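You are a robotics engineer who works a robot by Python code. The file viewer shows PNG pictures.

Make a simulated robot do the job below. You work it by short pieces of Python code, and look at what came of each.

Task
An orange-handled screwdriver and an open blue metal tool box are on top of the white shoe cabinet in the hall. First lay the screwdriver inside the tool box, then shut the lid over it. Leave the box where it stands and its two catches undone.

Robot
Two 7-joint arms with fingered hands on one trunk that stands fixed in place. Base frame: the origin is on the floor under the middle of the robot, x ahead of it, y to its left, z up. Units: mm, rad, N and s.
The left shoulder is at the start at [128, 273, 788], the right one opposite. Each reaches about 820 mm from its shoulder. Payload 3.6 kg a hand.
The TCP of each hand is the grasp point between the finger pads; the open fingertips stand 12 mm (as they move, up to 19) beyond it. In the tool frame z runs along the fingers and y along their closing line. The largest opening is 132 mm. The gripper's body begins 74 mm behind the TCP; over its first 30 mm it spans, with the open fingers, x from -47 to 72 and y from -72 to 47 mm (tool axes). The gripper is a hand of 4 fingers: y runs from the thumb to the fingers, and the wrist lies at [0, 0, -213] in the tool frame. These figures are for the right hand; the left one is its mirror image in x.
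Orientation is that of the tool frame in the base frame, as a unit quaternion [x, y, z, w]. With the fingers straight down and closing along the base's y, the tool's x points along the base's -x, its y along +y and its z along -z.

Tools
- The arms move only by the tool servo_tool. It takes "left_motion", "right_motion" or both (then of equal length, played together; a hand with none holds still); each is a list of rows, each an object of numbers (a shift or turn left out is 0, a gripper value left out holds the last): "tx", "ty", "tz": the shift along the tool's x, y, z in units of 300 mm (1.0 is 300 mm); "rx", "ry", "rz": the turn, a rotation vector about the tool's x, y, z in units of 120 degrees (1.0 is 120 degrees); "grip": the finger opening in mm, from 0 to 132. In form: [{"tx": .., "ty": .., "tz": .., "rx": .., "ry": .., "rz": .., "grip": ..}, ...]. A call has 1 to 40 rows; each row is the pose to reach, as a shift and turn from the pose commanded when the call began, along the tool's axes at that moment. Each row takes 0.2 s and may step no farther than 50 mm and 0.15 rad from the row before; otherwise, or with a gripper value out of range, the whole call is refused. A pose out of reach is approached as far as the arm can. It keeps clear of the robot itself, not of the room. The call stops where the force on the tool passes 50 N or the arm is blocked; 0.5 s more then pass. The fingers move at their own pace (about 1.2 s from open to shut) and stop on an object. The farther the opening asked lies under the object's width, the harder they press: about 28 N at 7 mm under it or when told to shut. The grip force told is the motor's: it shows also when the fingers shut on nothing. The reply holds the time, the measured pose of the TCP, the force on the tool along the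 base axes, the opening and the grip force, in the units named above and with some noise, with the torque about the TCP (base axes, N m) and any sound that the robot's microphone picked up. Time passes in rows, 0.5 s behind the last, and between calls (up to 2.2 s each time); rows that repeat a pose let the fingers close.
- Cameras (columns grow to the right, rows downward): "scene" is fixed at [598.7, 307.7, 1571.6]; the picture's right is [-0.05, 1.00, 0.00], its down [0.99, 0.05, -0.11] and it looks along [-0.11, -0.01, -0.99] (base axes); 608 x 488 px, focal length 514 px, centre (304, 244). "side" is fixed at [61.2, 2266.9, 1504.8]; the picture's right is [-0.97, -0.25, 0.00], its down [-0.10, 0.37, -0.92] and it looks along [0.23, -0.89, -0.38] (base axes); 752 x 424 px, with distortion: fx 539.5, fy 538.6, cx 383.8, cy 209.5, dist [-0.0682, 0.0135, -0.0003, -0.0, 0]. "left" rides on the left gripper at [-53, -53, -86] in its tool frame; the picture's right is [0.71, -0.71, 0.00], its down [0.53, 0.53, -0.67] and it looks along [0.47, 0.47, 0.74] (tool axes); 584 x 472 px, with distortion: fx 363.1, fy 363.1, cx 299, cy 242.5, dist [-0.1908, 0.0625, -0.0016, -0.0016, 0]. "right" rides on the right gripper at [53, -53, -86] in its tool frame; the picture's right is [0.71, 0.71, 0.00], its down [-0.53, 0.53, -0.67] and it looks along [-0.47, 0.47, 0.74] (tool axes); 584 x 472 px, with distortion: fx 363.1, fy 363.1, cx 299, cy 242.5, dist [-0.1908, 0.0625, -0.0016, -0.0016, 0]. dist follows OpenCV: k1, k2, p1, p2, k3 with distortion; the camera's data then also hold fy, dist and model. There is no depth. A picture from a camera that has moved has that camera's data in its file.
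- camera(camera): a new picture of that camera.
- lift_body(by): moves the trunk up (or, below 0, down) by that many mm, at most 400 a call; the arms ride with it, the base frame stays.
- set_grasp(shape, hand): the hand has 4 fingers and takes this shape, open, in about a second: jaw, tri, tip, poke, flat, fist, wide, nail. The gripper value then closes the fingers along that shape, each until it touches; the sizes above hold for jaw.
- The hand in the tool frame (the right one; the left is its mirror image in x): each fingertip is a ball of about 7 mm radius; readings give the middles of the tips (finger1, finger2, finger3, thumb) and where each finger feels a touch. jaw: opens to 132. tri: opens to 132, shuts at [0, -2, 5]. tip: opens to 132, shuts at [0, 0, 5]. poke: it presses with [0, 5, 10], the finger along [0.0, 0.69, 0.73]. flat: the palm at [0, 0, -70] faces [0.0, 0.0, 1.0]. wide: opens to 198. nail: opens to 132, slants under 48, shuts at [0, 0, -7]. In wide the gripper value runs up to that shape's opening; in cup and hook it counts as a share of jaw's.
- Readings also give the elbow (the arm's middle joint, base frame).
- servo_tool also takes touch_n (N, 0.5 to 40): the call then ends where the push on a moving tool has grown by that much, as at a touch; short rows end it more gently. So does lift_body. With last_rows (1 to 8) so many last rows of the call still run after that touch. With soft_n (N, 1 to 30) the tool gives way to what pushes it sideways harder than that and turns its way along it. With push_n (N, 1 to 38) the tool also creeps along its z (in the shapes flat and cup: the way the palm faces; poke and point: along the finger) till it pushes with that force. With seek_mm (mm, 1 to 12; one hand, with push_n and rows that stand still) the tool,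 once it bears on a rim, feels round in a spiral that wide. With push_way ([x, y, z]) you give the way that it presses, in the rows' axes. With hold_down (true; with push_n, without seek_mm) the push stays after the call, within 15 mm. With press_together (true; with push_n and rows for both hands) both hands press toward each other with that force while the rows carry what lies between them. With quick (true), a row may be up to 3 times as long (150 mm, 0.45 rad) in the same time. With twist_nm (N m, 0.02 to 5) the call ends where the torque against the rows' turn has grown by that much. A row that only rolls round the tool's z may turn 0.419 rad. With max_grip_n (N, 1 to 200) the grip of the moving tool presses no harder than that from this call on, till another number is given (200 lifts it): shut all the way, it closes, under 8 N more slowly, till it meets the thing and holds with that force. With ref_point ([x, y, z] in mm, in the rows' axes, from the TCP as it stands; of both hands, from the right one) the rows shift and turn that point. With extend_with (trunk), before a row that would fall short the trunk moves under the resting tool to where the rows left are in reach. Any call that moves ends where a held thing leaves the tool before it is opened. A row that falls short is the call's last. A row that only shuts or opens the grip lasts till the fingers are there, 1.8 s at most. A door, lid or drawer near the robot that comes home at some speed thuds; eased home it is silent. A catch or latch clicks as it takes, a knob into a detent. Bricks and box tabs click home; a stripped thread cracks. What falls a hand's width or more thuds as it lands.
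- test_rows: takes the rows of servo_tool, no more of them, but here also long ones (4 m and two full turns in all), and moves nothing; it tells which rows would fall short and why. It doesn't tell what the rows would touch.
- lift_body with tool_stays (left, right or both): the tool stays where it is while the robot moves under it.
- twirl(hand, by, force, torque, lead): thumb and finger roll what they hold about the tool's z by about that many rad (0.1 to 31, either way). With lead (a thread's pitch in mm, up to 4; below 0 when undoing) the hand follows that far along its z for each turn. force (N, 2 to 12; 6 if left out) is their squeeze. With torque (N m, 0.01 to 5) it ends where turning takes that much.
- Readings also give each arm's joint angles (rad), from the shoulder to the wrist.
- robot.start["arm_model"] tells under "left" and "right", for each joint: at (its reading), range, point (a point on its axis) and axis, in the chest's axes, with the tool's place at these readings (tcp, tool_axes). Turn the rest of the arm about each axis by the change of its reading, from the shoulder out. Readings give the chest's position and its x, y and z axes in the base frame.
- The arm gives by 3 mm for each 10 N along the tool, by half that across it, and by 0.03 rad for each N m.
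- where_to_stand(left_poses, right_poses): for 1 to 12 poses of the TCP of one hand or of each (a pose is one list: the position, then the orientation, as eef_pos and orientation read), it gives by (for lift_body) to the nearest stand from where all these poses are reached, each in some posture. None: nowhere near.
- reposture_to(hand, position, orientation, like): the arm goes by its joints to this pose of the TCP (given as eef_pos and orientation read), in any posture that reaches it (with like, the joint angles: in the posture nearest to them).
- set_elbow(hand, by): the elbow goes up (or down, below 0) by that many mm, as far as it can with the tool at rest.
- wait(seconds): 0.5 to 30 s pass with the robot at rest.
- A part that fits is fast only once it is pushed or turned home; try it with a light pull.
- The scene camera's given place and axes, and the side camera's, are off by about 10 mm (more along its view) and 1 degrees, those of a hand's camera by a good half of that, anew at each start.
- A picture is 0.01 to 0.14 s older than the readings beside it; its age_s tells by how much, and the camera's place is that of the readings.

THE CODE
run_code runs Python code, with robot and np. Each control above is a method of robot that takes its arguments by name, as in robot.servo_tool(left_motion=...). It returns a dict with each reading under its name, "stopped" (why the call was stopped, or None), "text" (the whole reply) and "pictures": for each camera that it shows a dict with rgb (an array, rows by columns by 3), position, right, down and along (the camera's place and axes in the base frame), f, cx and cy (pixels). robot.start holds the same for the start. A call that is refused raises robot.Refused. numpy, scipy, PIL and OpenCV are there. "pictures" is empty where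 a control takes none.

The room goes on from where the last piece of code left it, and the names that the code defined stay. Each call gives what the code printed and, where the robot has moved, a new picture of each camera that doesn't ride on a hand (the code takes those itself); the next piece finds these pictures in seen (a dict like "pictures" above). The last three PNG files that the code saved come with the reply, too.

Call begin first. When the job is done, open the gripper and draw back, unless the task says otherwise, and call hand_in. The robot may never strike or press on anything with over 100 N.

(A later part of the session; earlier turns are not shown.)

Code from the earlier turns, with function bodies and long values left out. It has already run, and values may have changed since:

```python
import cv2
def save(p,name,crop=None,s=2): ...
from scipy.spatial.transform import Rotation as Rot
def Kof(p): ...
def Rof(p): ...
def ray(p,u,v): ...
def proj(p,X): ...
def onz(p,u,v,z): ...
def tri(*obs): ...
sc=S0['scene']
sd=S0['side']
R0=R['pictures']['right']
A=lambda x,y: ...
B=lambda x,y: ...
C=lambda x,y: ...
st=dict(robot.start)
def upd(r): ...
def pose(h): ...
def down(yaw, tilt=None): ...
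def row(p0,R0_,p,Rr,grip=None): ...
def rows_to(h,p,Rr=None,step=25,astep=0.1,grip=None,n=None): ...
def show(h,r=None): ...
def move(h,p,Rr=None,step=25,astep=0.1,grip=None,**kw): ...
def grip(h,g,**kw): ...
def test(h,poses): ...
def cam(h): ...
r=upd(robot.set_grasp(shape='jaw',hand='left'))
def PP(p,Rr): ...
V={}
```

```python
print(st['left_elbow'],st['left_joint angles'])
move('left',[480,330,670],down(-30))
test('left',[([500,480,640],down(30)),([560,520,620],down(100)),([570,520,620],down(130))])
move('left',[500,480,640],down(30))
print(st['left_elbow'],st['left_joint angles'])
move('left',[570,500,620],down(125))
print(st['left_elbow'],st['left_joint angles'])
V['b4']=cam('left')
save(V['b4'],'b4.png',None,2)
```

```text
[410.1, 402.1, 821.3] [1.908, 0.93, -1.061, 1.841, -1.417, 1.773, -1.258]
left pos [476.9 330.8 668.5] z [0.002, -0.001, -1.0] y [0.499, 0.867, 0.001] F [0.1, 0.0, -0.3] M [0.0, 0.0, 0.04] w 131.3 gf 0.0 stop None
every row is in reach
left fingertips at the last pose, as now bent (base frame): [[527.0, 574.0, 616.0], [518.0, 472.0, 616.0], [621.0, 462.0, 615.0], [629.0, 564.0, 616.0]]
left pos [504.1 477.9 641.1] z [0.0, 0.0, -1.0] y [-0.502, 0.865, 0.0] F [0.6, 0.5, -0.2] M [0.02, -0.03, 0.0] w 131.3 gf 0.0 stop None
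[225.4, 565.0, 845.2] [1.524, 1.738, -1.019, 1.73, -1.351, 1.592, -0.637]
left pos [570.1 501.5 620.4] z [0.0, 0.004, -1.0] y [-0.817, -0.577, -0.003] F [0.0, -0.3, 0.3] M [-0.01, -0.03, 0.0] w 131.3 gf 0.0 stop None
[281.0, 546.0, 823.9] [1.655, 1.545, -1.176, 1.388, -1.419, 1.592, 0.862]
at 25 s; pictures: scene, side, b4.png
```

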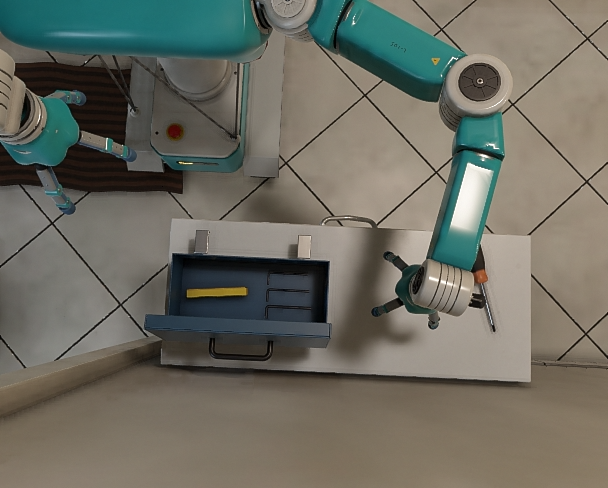

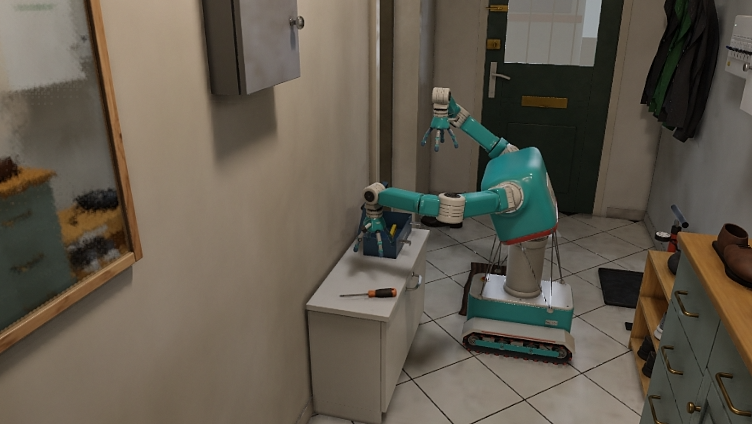

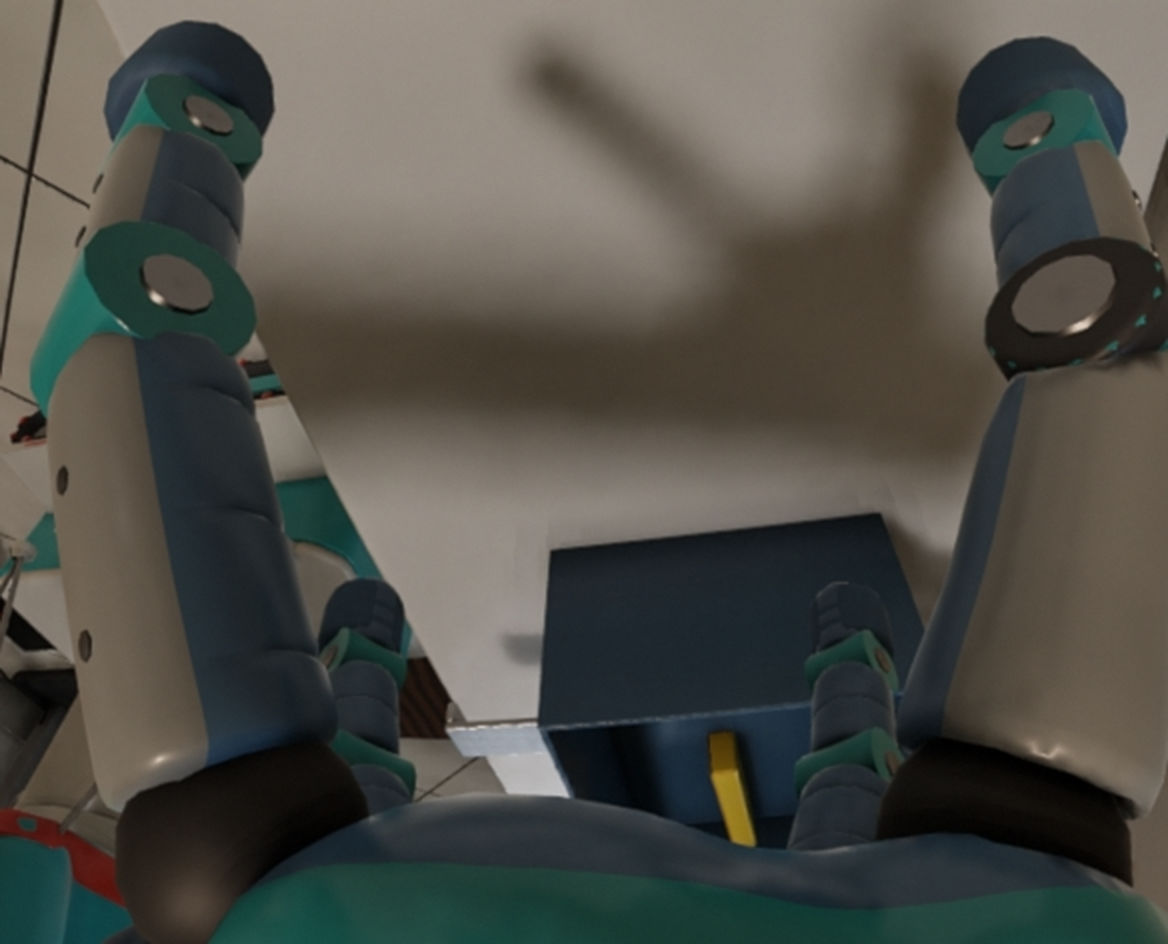

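```python
test('left',[([610,490,620],down(135,[-38,0,0]))])
move('left',[610,490,620],down(135,[-38,0,0]))
V['b5']=cam('left')
move('left',[520,640,610],down(100))
V['s1']=cam('left')
move('left',[500,665,590],down(61))
V['s2']=cam('left')
for k in ['b5','s1','s2']: save(V[k],k+'.png',None,2)
```

```text
every row is in reach
left fingertips at the last pose, as now bent (base frame): [[558.0, 526.0, 584.0], [558.0, 445.0, 647.0], [661.0, 443.0, 647.0], [661.0, 525.0, 584.0]]
left pos [609.3 487.8 620.1] z [-0.008, -0.618, -0.787] y [-0.709, -0.551, 0.44] F [-0.3, -0.3, -0.1] M [-0.01, -0.02, 0.0] w 131.3 gf 0.0 stop None
left pos [521.4 640.  609.5] z [-0.003, -0.003, -1.0] y [-0.986, -0.168, 0.003] F [0.0, -0.7, 0.3] M [-0.05, 0.0, -0.01] w 131.3 gf 0.0 stop None
left pos [498.9 665.9 588.3] z [0.005, 0.008, -1.0] y [-0.877, 0.48, -0.001] F [-0.2, 0.3, 0.7] M [0.03, 0.01, -0.04] w 131.3 gf 0.1 stop None
at 32 s; pictures: scene, side, b5.png, s1.png, s2.png
```

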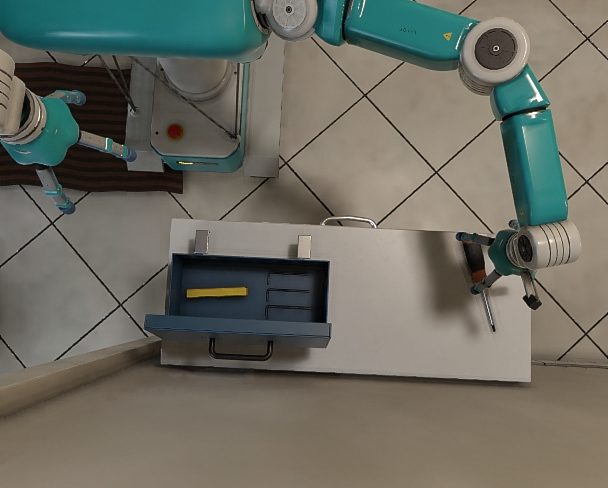

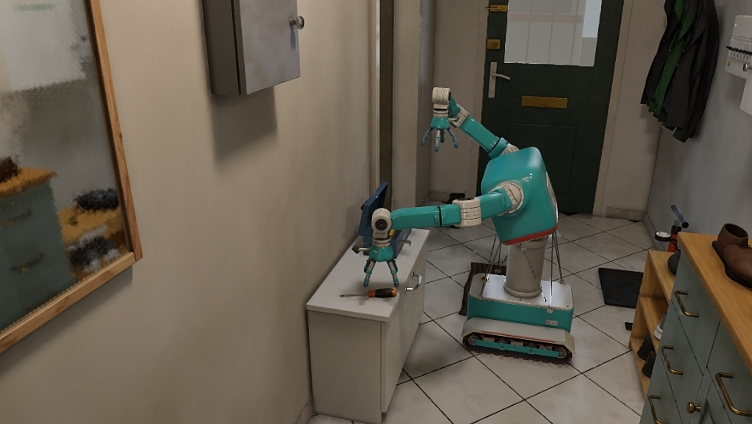

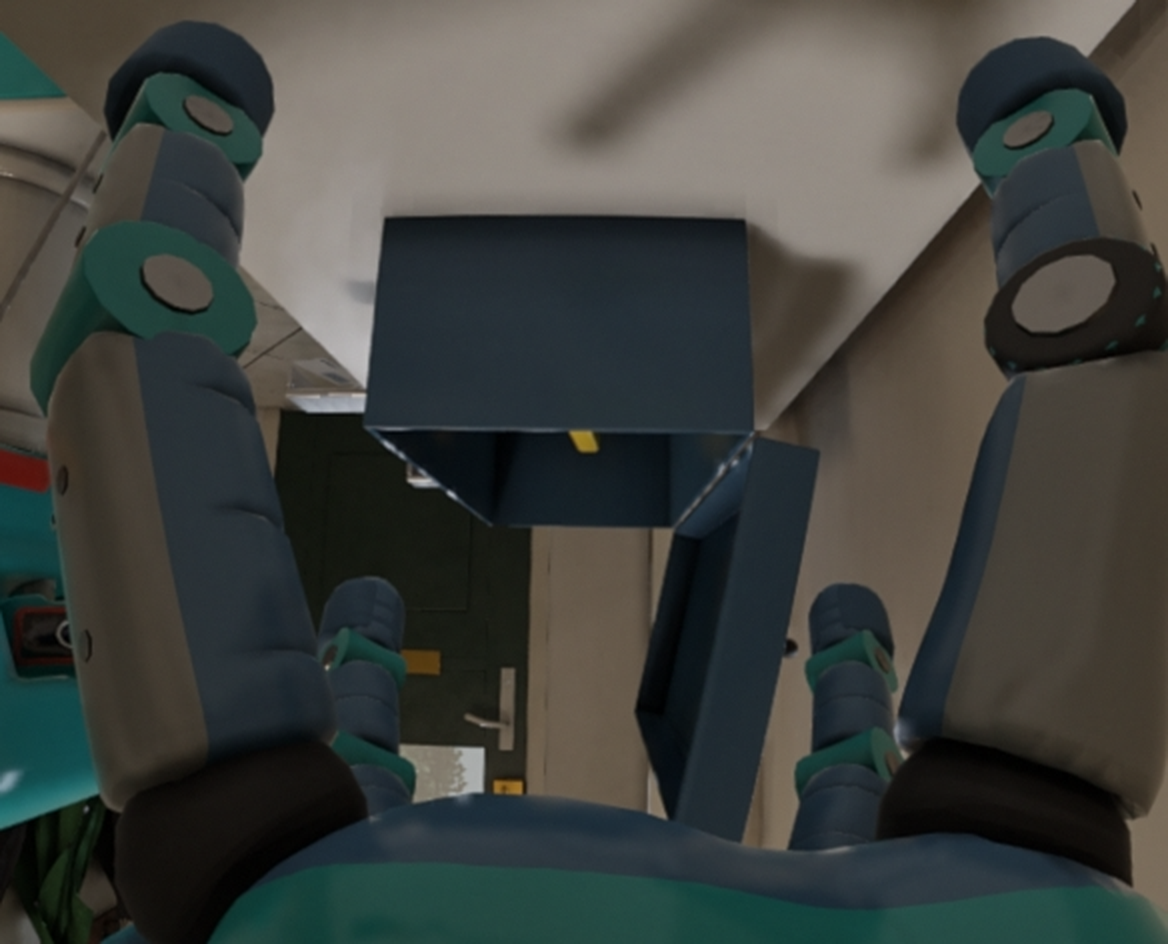

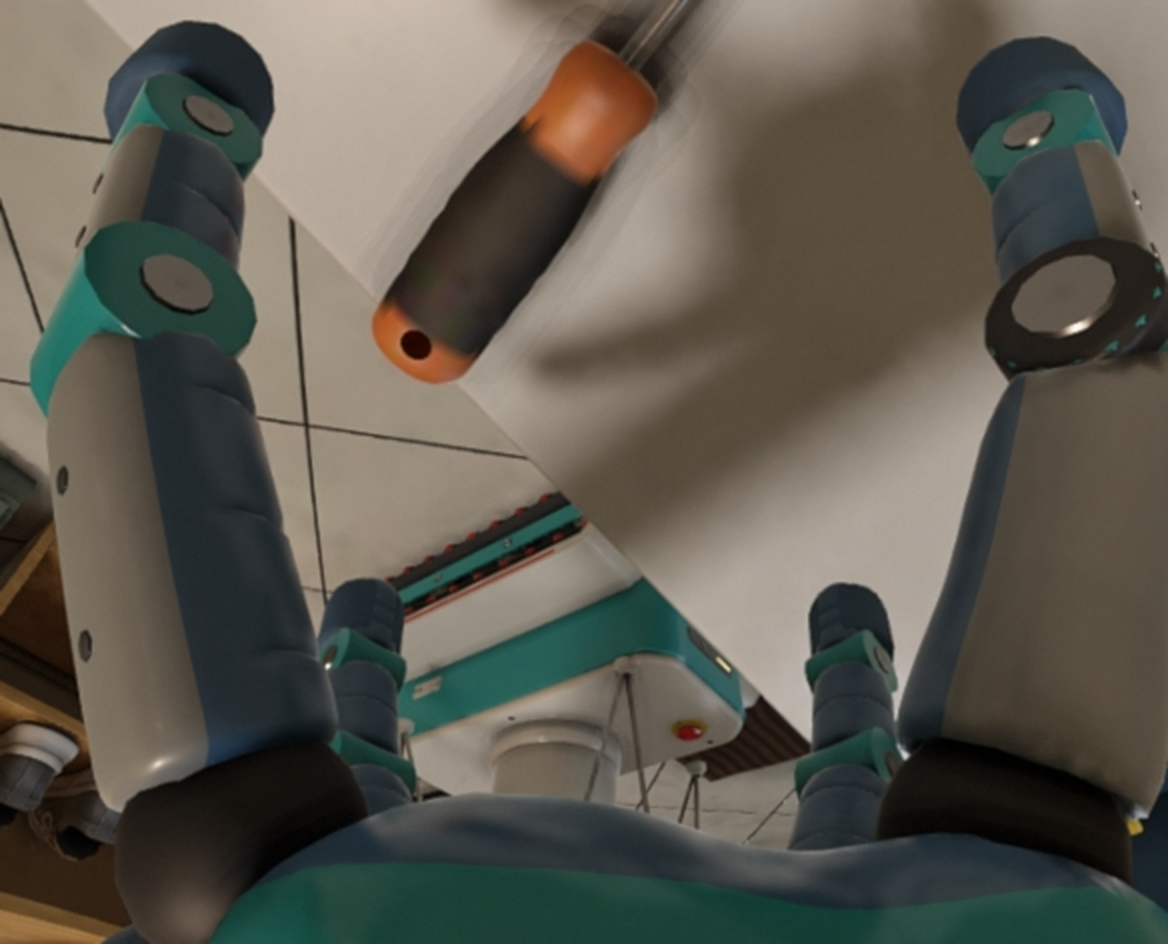

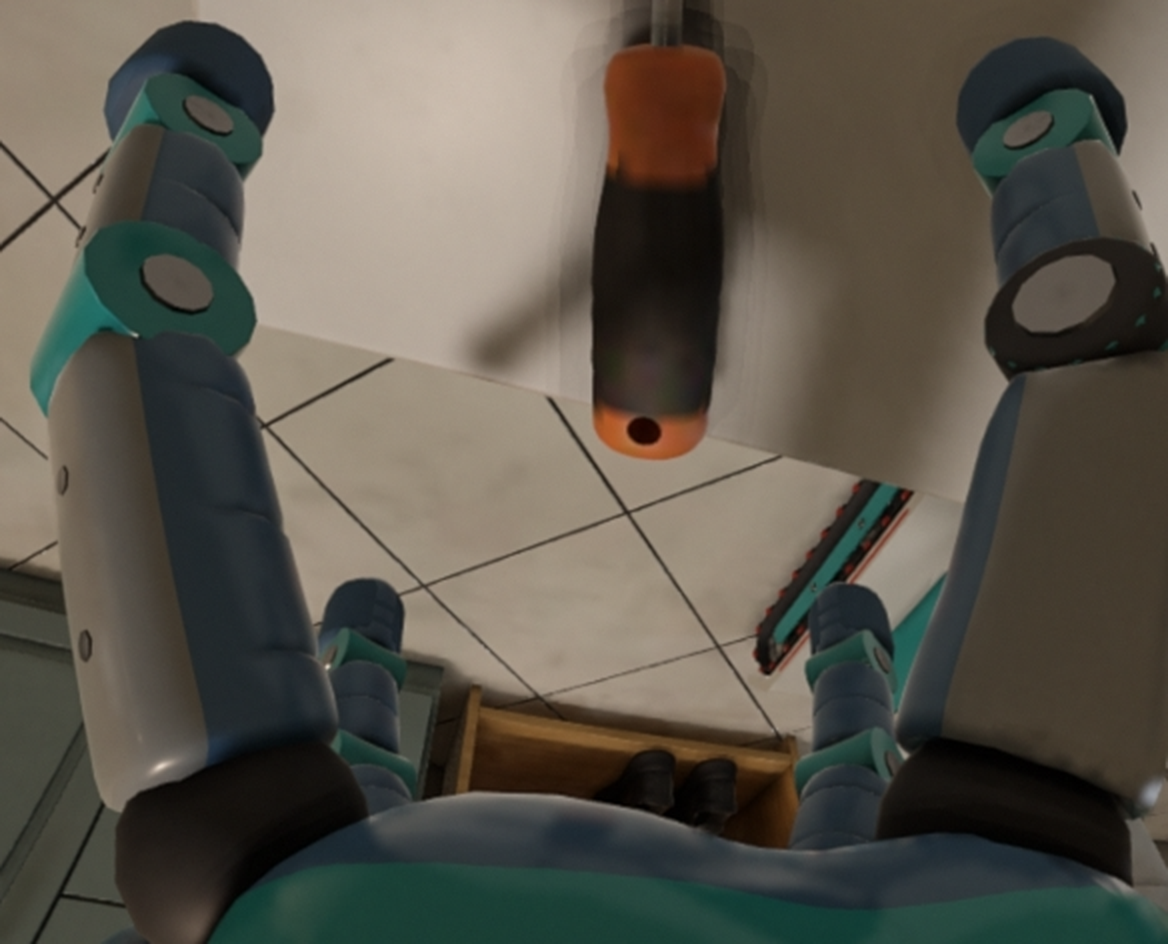

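```python
from scipy.optimize import least_squares
P={'sc':sc,'sd':sd,'R0':R0,**V}
grp=lambda k: k if k in('sc','sd') else ('right' if k[0]=='R' else 'left')
a_=lambda x,y:('sc',130+x/5,190+y/5)
b_=lambda x,y:('sd',290+x/6,160+y/6)
c_=lambda x,y:('R0',160+x/3,y/3)
h_=lambda k,x,y:(k,x/2,y/2)
obs={
'FLtop':[h_('b1',639,575),h_('b2',523,444),h_('b3',682,698),h_('b4',539,724),h_('b5',364,428),a_(999,355),b_(640,478),c_(758,771)],
'BLtop':[h_('b1',412,690),h_('b3',412,729),h_('b5',754,431),b_(442,457),c_(563,892)],
'FLbot':[h_('b4',551,550),h_('b5',385,217),b_(637,590)],
'BLbot':[h_('b4',880,513),h_('b5',745,219),b_(442,568)],
'FRtop':[h_('b5',491,526),a_(213,317),b_(730,324),c_(347,408)],
'BRtop':[h_('b5',672,527),b_(553,304),c_(143,608)],
'lidrimR':[h_('b5',637,710),a_(80,622),b_(588,140),c_(120,797)],
'lidtopR':[a_(75,693),c_(83,832),b_(562,128)],
'lidrimL':[c_(631,1082),a_(1005,668),b_(470,275)],
'lidtopL':[c_(598,1106),a_(1003,737),b_(441,266)],
'lidbackL':[h_('b5',819,451),a_(980,790),b_(410,447)],
'catchLo':[h_('b1',683,416),h_('b2',692,297),h_('b3',777,592),c_(789,655),a_(907,227)],
'catchLi':[h_('b1',592,476),h_('b2',540,295),h_('b3',677,609),c_(725,702),a_(903,342)],
'catchRo':[h_('b3',704,117),c_(534,396),a_(397,203)],
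'k1l':[h_('b2',465,214),h_('b3',611,527),a_(888,424)],
'k2l':[h_('b2',372,232),h_('b3',551,546),a_(896,508),c_(617,700)],
'k3l':[h_('b2',285,248),h_('b3',492,565),h_('b1',457,505),a_(906,594),c_(577,735)],
'k3s':[h_('b1',284,421),h_('b3',373,442),c_(445,678)],
'k2s':[h_('b1',329,381),h_('b3',441,427),c_(489,644),a_(686,557)],
'k1s':[h_('b3',513,411),a_(690,473)],
'ruleLB':[h_('b3',419,378),h_('b4',734,733),a_(585,525),c_(458,617)],
'ruleLF':[h_('b3',449,370),h_('b4',710,735),a_(582,486)],
'ruleRB':[a_(285,538),c_(268,494)],
'cabFL':[h_('b2',664,788),('sc',440+633/7,220+105/7),b_(595,945)],
'cabBL':[h_('b1',723,823),('sc',531,381.5),b_(97,868)],
'cabFR':[c_(429,153),a_(210,143),b_(836,422)],
'hole':[h_('s1',416,345),h_('s2',644,431),('sc',440+240/7,220+139/7),b_(620,773)],
'tip':[h_('b1',774,772),('sc',440+381/7,220+782/7),b_(299,816)],
}
G=['sc','sd','left','right']
def corr(p,e):
    q=dict(p); M=Rof(p); q['position']=np.array(p['position'])+M@e[:3]
    M2=M@Rot.from_rotvec(e[3:]).as_matrix(); q['right'],q['down'],q['along']=M2.T
    return q
def solve(obs):
    names=list(obs)
    X0=np.array([tri(*[(P[k],u,v) for k,u,v in obs[n]])[0] for n in names])
    sig=np.array([[10,10,15,.017,.017,.017]]*2+[[5,5,5,.009,.009,.009]]*2)
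    def f(x):
        E=x[:24].reshape(4,6)*sig; X=x[24:].reshape(-1,3)
        Q={k:corr(p,E[G.index(grp(k))]) for k,p in P.items()}
        r=[x[:24]]
        for n,Xi in zip(names,X):
            for k,u,v in obs[n]: r.append((proj(Q[k],Xi)[0]-[u,v])/(0.6 if k in('sc','sd') else 1.2))
        return np.concatenate(r)
    s=least_squares(f,np.r_[np.zeros(24),X0.ravel()],loss='soft_l1')
    E=dict(zip(G,s.x[:24].reshape(4,6)*sig)); X=dict(zip(names,s.x[24:].reshape(-1,3)))
    for g in G: print(g,E[g][:3],np.degrees(E[g][3:]))
    for n in names: print(n,X[n],np.array([np.linalg.norm(proj(corr(P[k],E[grp(k)]),X[n])[0]-[u,v]) for k,u,v in obs[n]]))
    return E,X
E,X=solve(obs)
```

```text
sc [-4.4  1.9 13.5] [ 0.2  0.4 -0.3]
sd [1.7 2.6 0. ] [ 0.9 -0.6 -0.4]
left [-3.5  8.6 -3.4] [-0.1  0.3 -0.5]
right [-3.2  1.1 -3.4] [-0.7 -0.   0.5]
FLtop [521.3 353.4 586.5] [0.4 0.5 0.8 0.7 0.9 1.1 0.5 1. ]
BLtop [659.7 353.3 586.4] [0.3 2.5 1.  0.3 0. ]
FLbot [521.  352.1 502.2] [0.4 0.4 0.4]
BLbot [661.5 348.2 499.6] [0.  0.1 0.1]
FRtop [523.1  57.4 586.7] [1.1 0.1 0.7 0.6]
BRtop [661.   57.1 586.4] [0.4 0.3 0.1]
lidrimR [634.4  57.6 723.4] [0.7 0.4 0.8 0.7]
lidtopR [656.4  58.  726.7] [0.2 0.5 0.5]
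lidrimL [634.  354.6 722.5] [0.3 0.1 0.8]
lidtopL [655.5 354.7 726.9] [0.2 0.1 0.4]
lidbackL [683.4 355.1 593.8] [0.2 0.4 0.7]
catchLo [472.2 318.1 561.1] [0.5 0.1 0.8 0.5 0.2]
catchLi [516.5 318.7 561.1] [0.7 0.9 0.2 1.1 0.4]
catchRo [472.1 118.1 558.4] [0.6 1.  0.3]
k1l [546.1 315.4 505.4] [0.3 0.3 0.2]
k2l [579.9 320.8 506.5] [0.2 0.8 0.3 0.2]
k3l [614.2 326.2 506.9] [0.8 1.  0.4 0.4 0.6]
k3s [639.1 235.2 506.9] [0.2 0.2 0.2]
k2s [605.  236.2 505. ] [0.3 0.5 0.1 0.2]
k1s [570.7 235.7 504.8] [0.2 0.1]
ruleLB [594.5 198.4 522.9] [2.  8.1 1.1 1. ]
ruleLF [579.9 196.2 524.6] [ 3.  10.5  1.2]
ruleRB [605.1  78.1 528.4] [0. 0.]
cabFL [440.3 774.9 500.1] [0.8 0.3 0.3]
cabBL [738.2 776.2 500.9] [0.3 0.2 0.3]
cabFR [443.7  27.6 498.1] [0.5 0.2 0.3]
hole [460.9 645.9 534.4] [1.5 0.9 0.2 0.4]
tip [642.  699.2 506.9] [0.4 0.1 0. ]
at 32 s; pictures: none, as the robot has not moved
```

```python
obs['ruleLB']=[o for o in obs['ruleLB'] if o[0]!='b4']; obs['ruleLF']=[o for o in obs['ruleLF'] if o[0]!='b4']
E,X=solve(obs)
cc=lambda p,g: corr(p,E[g])
s2=cc(V['s2'],'left'); s1=cc(V['s1'],'left'); scc=cc(sc,'sc')
for nm,(a,b) in dict(flange=((605,85),(725,85)),neck=((608,150),(717,150)),mid=((592,260),(723,260)),rear=((593,410),(710,410))).items():
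    p=onz(s2,a[0]/2,a[1]/2,516);q=onz(s2,b[0]/2,b[1]/2,516); print(nm,(p+q)/2,np.linalg.norm(p-q))
for nm,(a,b) in dict(flange=((575,48),(657,105)),neck=((535,108),(612,165)),mid=((470,175),(562,245)),rear=((380,308),(472,365))).items():
    p=onz(s1,a[0]/2,a[1]/2,516);q=onz(s1,b[0]/2,b[1]/2,516); print(nm,(p+q)/2,np.linalg.norm(p-q))
print('butt',onz(scc,440+205/7,220+100/7,517),'front',onz(scc,440+290/7,220+443/7,513))
im=cv2.resize(V['s2']['rgb'],None,fx=2,fy=2,interpolation=cv2.INTER_CUBIC)
p,Q=V['s2']['tcp']
for t in st['left_fingertips']:
    W=p+Q.apply(t)
    for c,col in((V['s2'],(255,0,0)),(s2,(0,255,0))):
        uv=proj(c,W)[0]*2; d=np.linalg.norm(W-c['position'])
        cv2.circle(im,tuple(int(x) for x in uv),int(7/d*363*2),col,1)
save(im,'a.png',None,1)
```

```text
sc [-3.6  2.1 12.2] [ 0.2  0.3 -0.1]
sd [-1.   4.7 -4.1] [ 0.9 -0.5 -0.4]
left [-2.4  7.7 -3. ] [-0.   0.1 -0.6]
right [-3.7 -0.9 -4.1] [-0.8 -0.1  0.6]
FLtop [521.2 353.1 585. ] [0.3 0.4 1.1 0.8 1.3 0.8 0.6 1.1]
BLtop [659.8 352.7 585.1] [0.3 2.2 0.7 0.3 0.2]
FLbot [520.9 352.9 501.3] [0.3 0.4 0.4]
BLbot [660.6 350.7 499.8] [0.  0.1 0.1]
FRtop [522.2  55.8 585.6] [0.5 0.2 0.7 0.5]
BRtop [660.3  55.5 584.9] [0.5 0.3 0.3]
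lidrimR [633.8  55.7 722.2] [0.5 0.4 0.7 1. ]
lidtopR [655.9  56.1 725.8] [0.2 0.5 0.4]
lidrimL [634.2 353.6 721.6] [0.2 0.2 0.8]
lidtopL [655.8 353.7 726.1] [0.1 0.1 0.4]
lidbackL [683.7 353.7 592.2] [0.3 0.4 0.6]
catchLo [472.1 317.4 559.9] [0.3 0.3 0.5 0.5 0.2]
catchLi [516.4 317.9 560. ] [0.7 0.7 0.2 1.1 0.2]
catchRo [471.8 117.  558.9] [0.2 0.5 0.1]
k1l [546.2 314.3 504.9] [0.1 0.  0.1]
k2l [579.9 319.6 506. ] [0.4 0.7 0.3 0.3]
k3l [614.2 325.  506.2] [0.4 0.8 0.2 0.4 0.6]
k3s [639.3 234.2 505.8] [0.1 0.1 0.2]
k2s [604.7 234.9 504.6] [0.7 0.7 0.  0.2]
k1s [570.5 234.2 504.9] [0.3 0.1]
ruleLB [593.6 195.  527.2] [0.4 0.  0.9]
ruleLF [579.1 192.8 530.5] [0.8 0.5]
ruleRB [604.4  76.2 528.2] [0.1 0.2]
cabFL [441.1 774.8 497.9] [1.  0.3 0.2]
cabBL [739.7 775.4 498.5] [0.2 0.2 0.3]
cabFR [442.7  26.  497.5] [0.2 0.1 0.3]
hole [461.1 645.8 532.7] [1.3 1.  0.1 0.4]
tip [643.  698.5 504.6] [0.4 0.1 0.1]
flange [538.2 666.4 516. ] 25.611872577626066
neck [524.7 662.2 516. ] 24.321666368012778
mid [499.2 654.5 516. ] 31.849365234227697
rear [456.3 641.2 516. ] 32.80334165362922
flange [542.3 668.4 516. ] 23.452621895864297
neck [525.6 662.4 516. ] 23.468060119803965
mid [502.2 655.4 516. ] 30.038671112871867
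rear [456.6 640.9 516. ] 31.60480740834968
butt [448.1 640.8 517. ] front [546.9 668.1 513. ]
at 32 s; pictures: a.png
```

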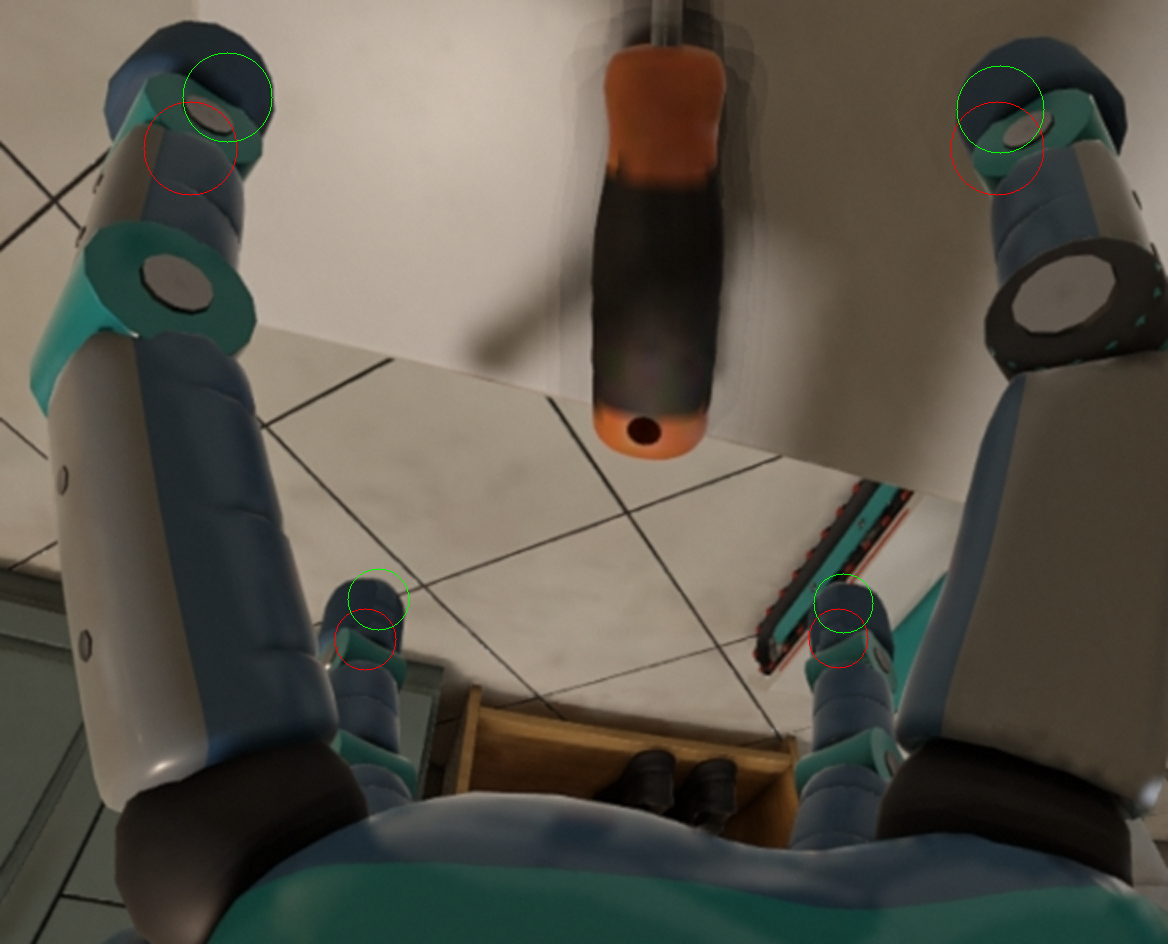

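```python
def intool(c,u,v,axis,val):
    p,Q=c['tcp']; o,r=ray(c,u,v); o=Q.inv().apply(o-p); r=Q.inv().apply(r)
    return o+r*(val-o[axis])/r[axis]
for nm,(u,v) in dict(PIPopen=(177/2,283/2),DIPopen=(209/2,115/2),PIP36=(232/1.5,247/1.5),DIP36=(333/1.5,205/1.5),out36=(127/1.5,305/1.5)).items():
    print(nm,intool(s2,u,v,1,-9 if nm!='out36' else 9))
grip('left',80)
gc=np.array([496.5,653.4])
move('left',[*gc,560],down(62),step=15)
V['s3']=cam('left'); s3=cc(V['s3'],'left')
im=cv2.resize(s3['rgb'],None,fx=2,fy=2,interpolation=cv2.INTER_CUBIC)
d=np.array([np.cos(np.radians(17)),np.sin(np.radians(17))]); n=np.array([-d[1],d[0]])
for a in(-52,-23,0,23,52):
    for b in (-16.5,0,16.5):
        cv2.circle(im,tuple(int(x) for x in proj(s3,[*(gc+a*d+b*n),515.5])[0]*2),3,(0,255,0),-1)
save(im,'a.png',None,1)
```

```text
PIPopen [-59.   -9.  -43.8]
DIPopen [-68.3  -9.  -19.1]
PIP36 [-48.5  -9.  -38.6]
DIP36 [-38.8  -9.  -13.8]
out36 [-54.5   9.  -38.1]
left pos [499.  665.8 588.4] z [0.006, 0.006, -1.0] y [-0.877, 0.48, -0.002] F [0.4, -0.6, 0.0] M [0.02, 0.02, -0.01] w 79.6 gf 0.1 stop None
left pos [497.3 653.  559.9] z [-0.003, -0.002, -1.0] y [-0.882, 0.472, 0.002] F [0.0, -0.4, 0.5] M [-0.02, 0.0, 0.0] w 79.9 gf 0.1 stop None
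at 35 s; pictures: scene, side, a.png
```

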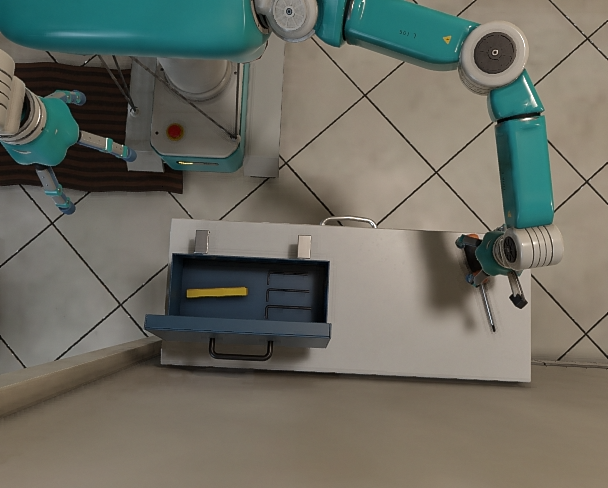

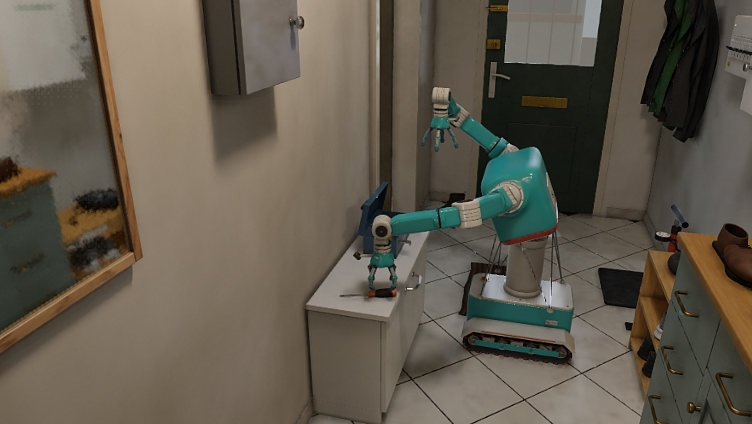

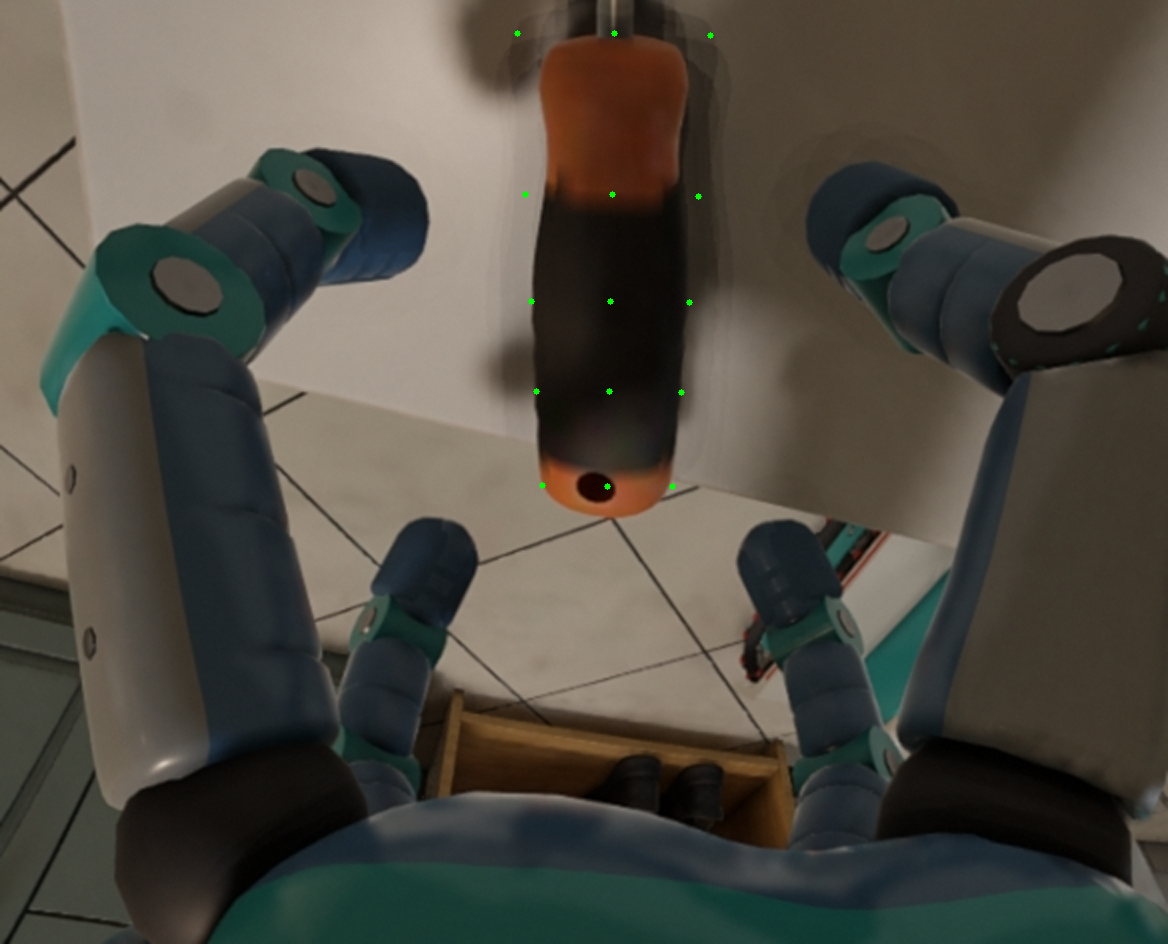

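```python
gc=gc-2*d
move('left',[*gc,528],down(62),step=12)
r=move('left',[*gc,503],down(62),step=2.5,touch_n=2)
print(st['left_fingertips'])
save(cam('left'),'a.png',None,1.5)
```

```text
left pos [492.4 651.1 528. ] z [0.005, -0.001, -1.0] y [-0.886, 0.464, -0.005] F [-0.3, 0.4, -0.9] M [0.01, -0.01, -0.02] w 79.9 gf 0.0 stop None
left pos [494.7 654.3 513.5] z [0.004, -0.002, -1.0] y [-0.882, 0.472, -0.004] F [-0.5, -0.1, -0.8] M [0.0, -0.01, -0.01] w 80.3 gf 0.0 stop stopped in row 9 (left hand): the force on the tool changed by as much as was asked; the commanded pose now lies on the row's line, as far along as the tool got
[[-47.3, 0.2, 4.6], [-0.8, 45.3, 4.7], [47.4, 0.6, 5.5], [0.9, -47.0, 4.5]]
at 38 s; pictures: scene, side, a.png
```

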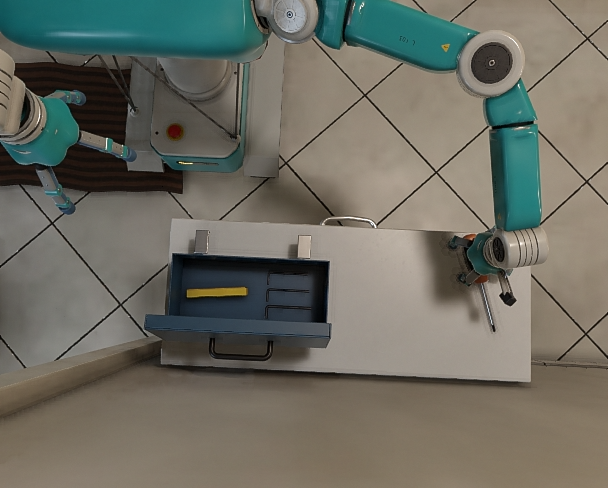

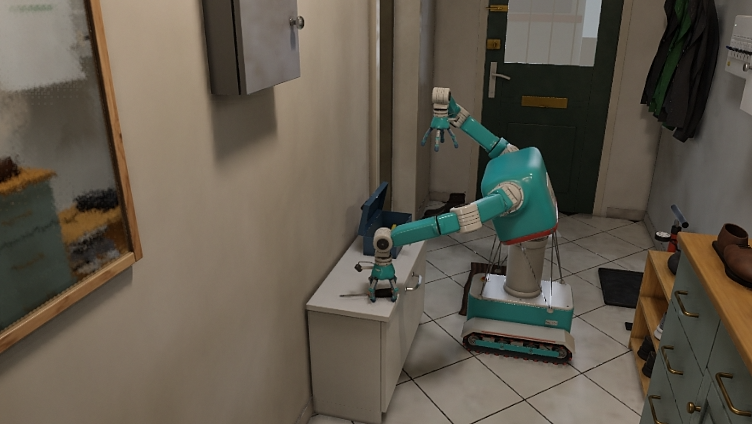

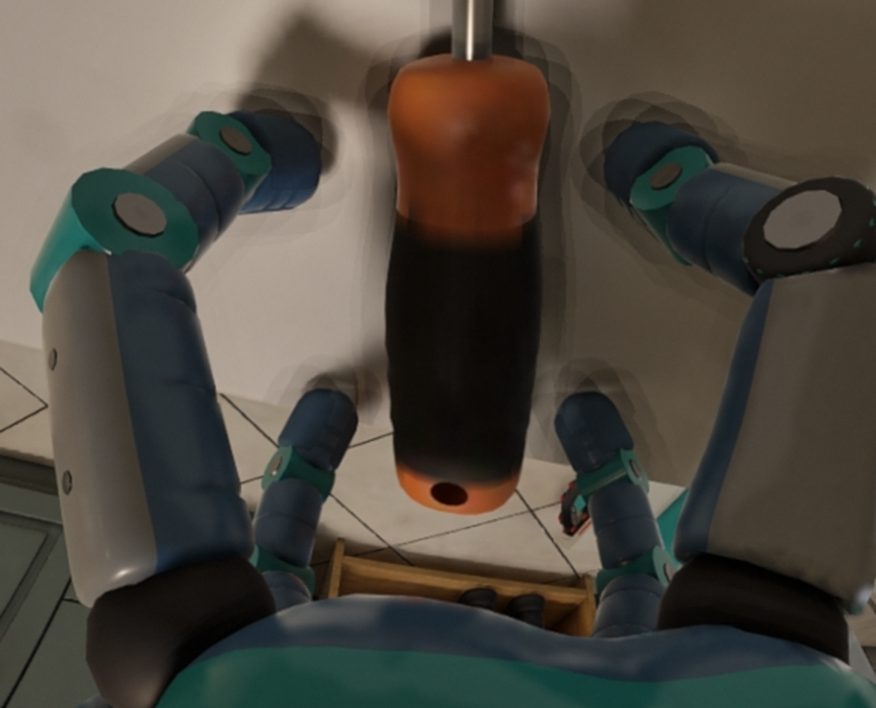

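```python
move('left',[494.6,652.8,517.5],down(62),step=3)
r=upd(robot.servo_tool(left_motion=[dict(grip=g) for g in (72,66,60,55,50,45,40,35,30,30,30)],max_grip_n=14)); show('left',r)
print(r['text'])
save(cam('left'),'a.png',None,1.5)
```

```text
left pos [495.5 651.3 516.8] z [-0.006, -0.001, -1.0] y [-0.882, 0.472, 0.005] F [-0.3, 0.3, -0.6] M [0.01, -0.01, 0.01] w 80.4 gf 0.0 stop None
left pos [495.2 651.4 516.9] z [-0.006, -0.001, -1.0] y [-0.882, 0.472, 0.005] F [1.2, -0.8, 0.2] M [-0.01, -0.04, -0.03] w 48.4 gf 14.3 stop None
    left_touch: [[-23.9, -1.5, 1.1], [2.8, 24.7, 3.1], [25.8, 1.4, 1.8], [-2.0, -23.3, 4.1]]
clock: 42.4
left_eef_pos: [495.2, 651.4, 516.9]
left_orientation: [-0.514, 0.858, 0.001, -0.003]
left_wrist_force: [1.2, -0.8, 0.2]
left_mean force: [-0.17, 0.08, -0.01]
left_moment: [-0.01, -0.04, -0.03]
left_gripper_width: 48.4
left_grasp_force: 14.3
left_shape: jaw
left_fingertips: [[-26.4, 0.7, 3.1], [0.1, 28.6, 3.8], [28.1, -0.3, 4.4], [-0.4, -26.6, 3.0]]
left_touch: [[-23.9, -1.5, 1.1], [2.8, 24.7, 3.1], [25.8, 1.4, 1.8], [-2.0, -23.3, 4.1]]
left_joint angles: [1.23, 1.688, -1.157, 1.196, -1.285, 1.29, -0.682]
left_elbow: [226.8, 570.6, 806.6]
right_eef_pos: [418.5, -5.6, 898.6]
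right_orientation: [0.0, 1.0, 0.0, 0.0]
right_wrist_force: [0.2, 0.1, 0.5]
right_mean force: [-0.13, -0.13, 0.08]
right_moment: [-0.01, 0.01, 0.01]
right_gripper_width: 131.9
right_grasp_force: 0.0
right_shape: jaw
right_fingertips: [[71.2, 0.2, 5.3], [0.1, 72.0, 4.7], [-71.6, 0.5, 5.1], [-0.4, -73.1, 5.0]]
right_joint angles: [2.543, 0.595, -1.063, 1.328, 2.121, -2.012, -0.056]
right_elbow: [376.8, -256.0, 978.6]
left joints allow a turn about the tool's z of: [2.269, -3.665]
trunk travel left (down, up): [-49.0, 627.0]
chest position: [83.5, 0.6, 771.3]
chest axes: [[0.9192, 0.0, -0.3939], [0.0, 1.0, -0.0001], [0.3939, 0.0001, 0.9192]]
at 42 s; pictures: scene, side, a.png
```

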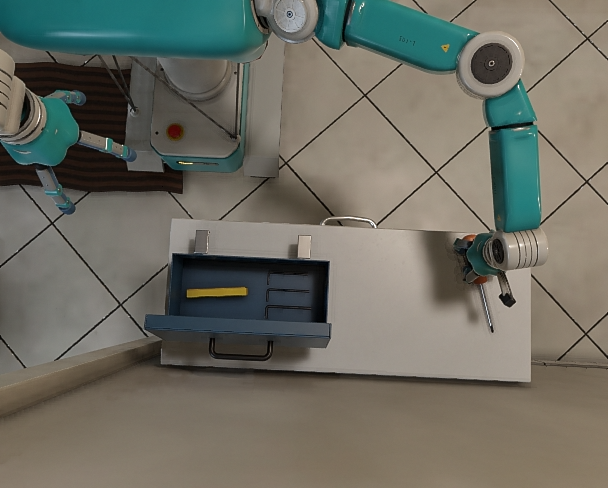

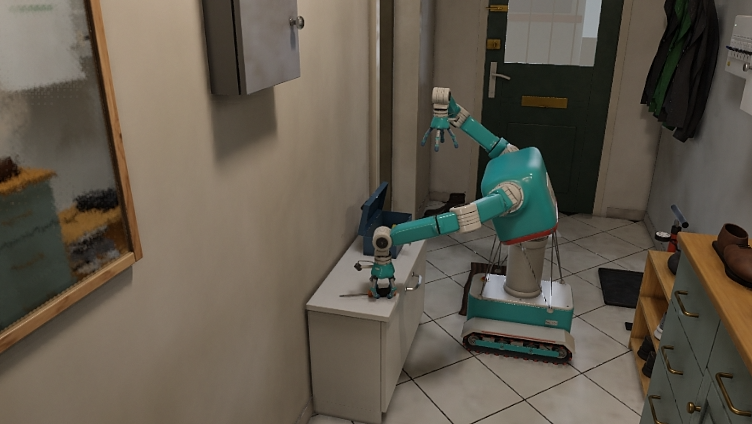

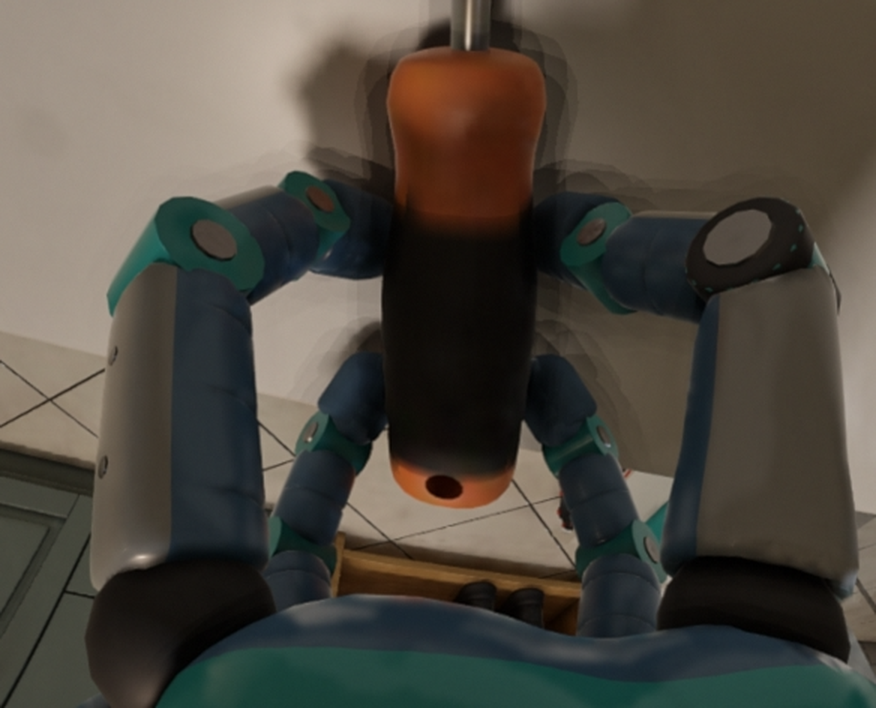

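```python
p,Q=pose('left')
r=move('left',p+[0,0,30],Q,step=5)
r=upd(robot.wait(seconds=1)); show('left',r); print(st['left_mean force'])
save(cam('left'),'a.png',None,1.5)
save(cam('side'),'b.png',(290,200,450,330),6)
```

```text
left pos [496.  652.2 546.6] z [-0.009, -0.001, -1.0] y [-0.881, 0.473, 0.008] F [0.3, 0.0, 0.0] M [-0.03, 0.05, -0.04] w 48.3 gf 13.8 stop None
    left_touch: [[-22.9, -1.5, 2.1], [2.7, 24.2, 3.6], [25.3, 1.6, 1.7], [-2.3, -24.2, 4.4]]
left pos [496.  652.2 546.3] z [-0.009, -0.001, -1.0] y [-0.881, 0.473, 0.008] F [0.3, -0.3, -0.5] M [-0.01, 0.03, 0.05] w 47.9 gf 14.1 stop None
    left_touch: [[-23.1, -1.6, 3.2], [3.1, 25.1, 2.7], [24.4, 2.0, 1.9], [-2.4, -24.6, 3.9]]
[0.15, -0.02, -0.75]
at 45 s; pictures: scene, side, a.png, b.png
```

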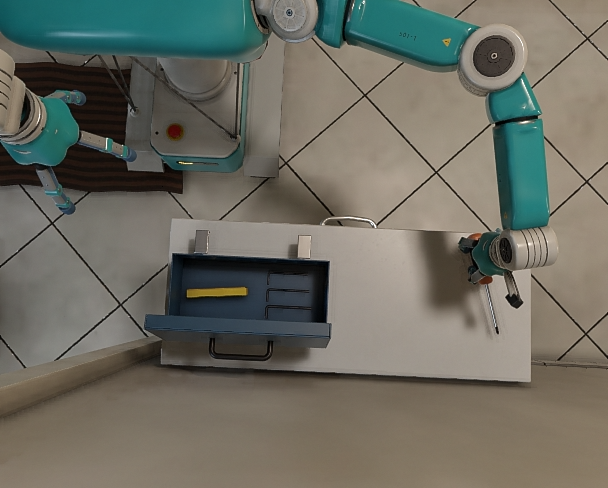

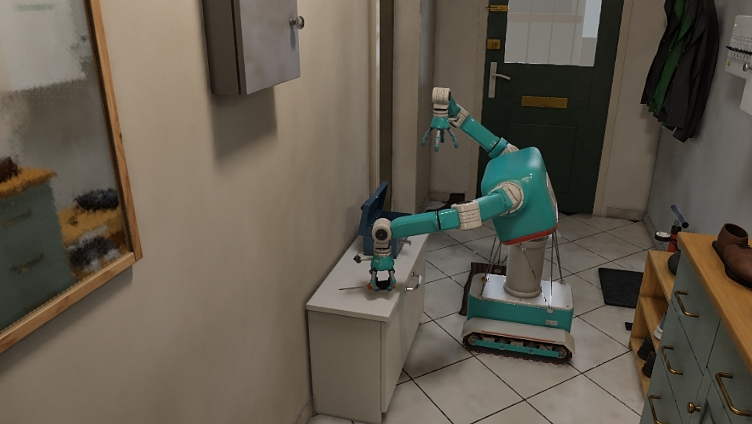

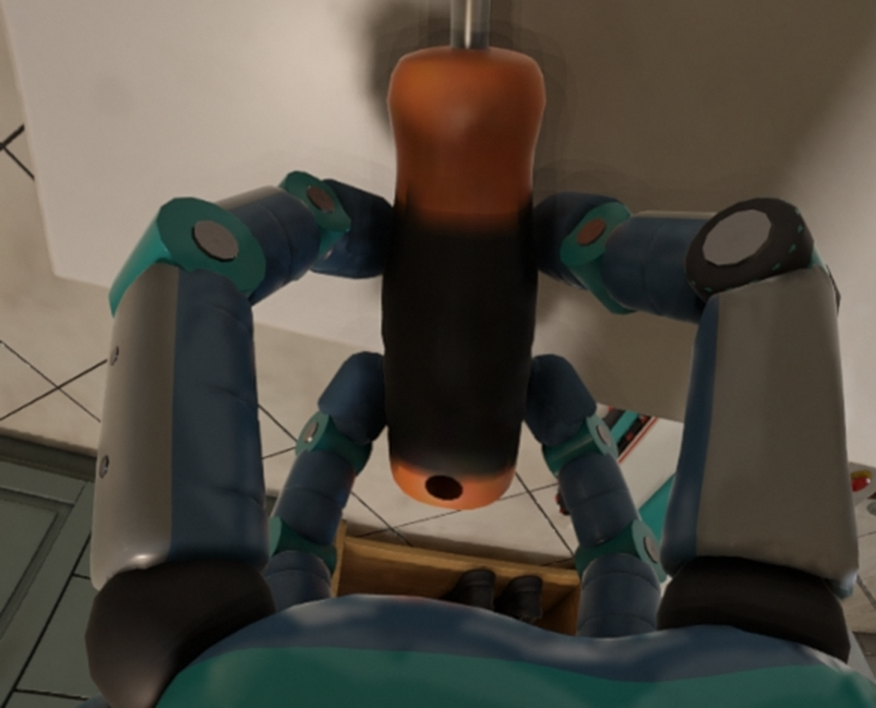

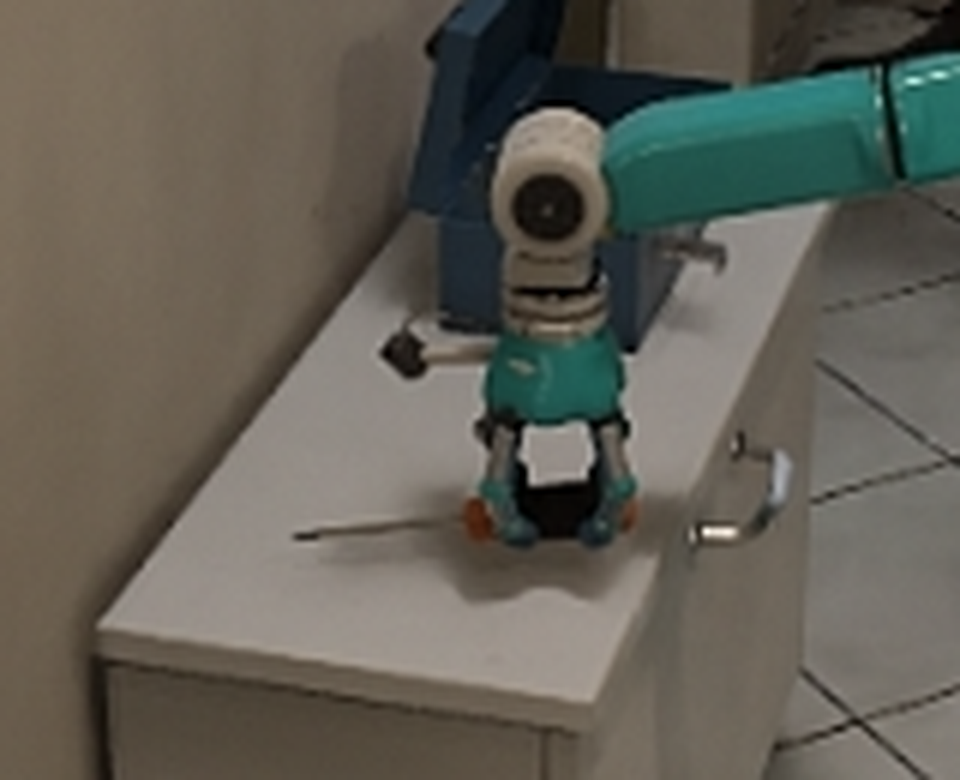

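```python
Rp=down(-38,[0,-9,0])
test('left',[([496,640,630],down(62)),([500,590,635],down(-45)),([555,290,635],down(-45,[0,-6,0])),([575,288,600],Rp),([595,288,520],Rp)])
move('left',[496,640,630],down(62),step=15)
move('left',[500,590,635],down(-45),step=15,astep=0.08)
move('left',[555,292,635],down(-43,[0,-7,0]),step=15,astep=0.08)
print(st['left_elbow'])
save(cam('left'),'a.png',None,1.5)
save(cam('side'),'b.png',(320,130,480,290),6)
save(cam('right'),'c.png',(160,0,520,400),2.5)
```

```text
every row is in reach
left fingertips at the last pose, as now bent (base frame): [[617.0, 272.0, 519.0], [614.0, 310.0, 519.0], [575.0, 305.0, 513.0], [580.0, 267.0, 514.0]]
left pos [497.3 641.  631.1] z [-0.004, 0.007, -1.0] y [-0.886, 0.463, 0.007] F [0.1, 0.5, -0.3] M [-0.02, 0.05, -0.03] w 47.8 gf 14.1 stop None
    left_touch: [[-23.3, -2.0, 2.4], [2.2, 24.1, 3.3], [25.3, 1.8, 1.6], [-2.3, -23.5, 3.5]]
left pos [498.2 590.  634.3] z [0.007, -0.005, -1.0] y [0.709, 0.705, 0.001] F [-0.2, 0.1, -0.7] M [0.07, -0.02, -0.01] w 47.5 gf 14.4 stop None
    left_touch: [[-22.8, -2.4, 2.9], [2.6, 24.5, 3.2], [24.9, 2.0, 1.9], [-2.1, -24.5, 4.1]]
left pos [556.  290.6 637.8] z [0.121, 0.002, -0.993] y [0.677, 0.731, 0.084] F [-0.2, -0.3, -1.7] M [0.05, -0.03, 0.0] w 47.1 gf 13.9 stop None
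    left_touch: [[-22.8, -2.1, 3.2], [2.9, 24.0, 3.4], [25.0, 2.6, 1.6], [-1.5, -23.9, 3.5]]
[340.2, 505.2, 798.1]
at 57 s; pictures: scene, side, a.png, b.png, c.png
```

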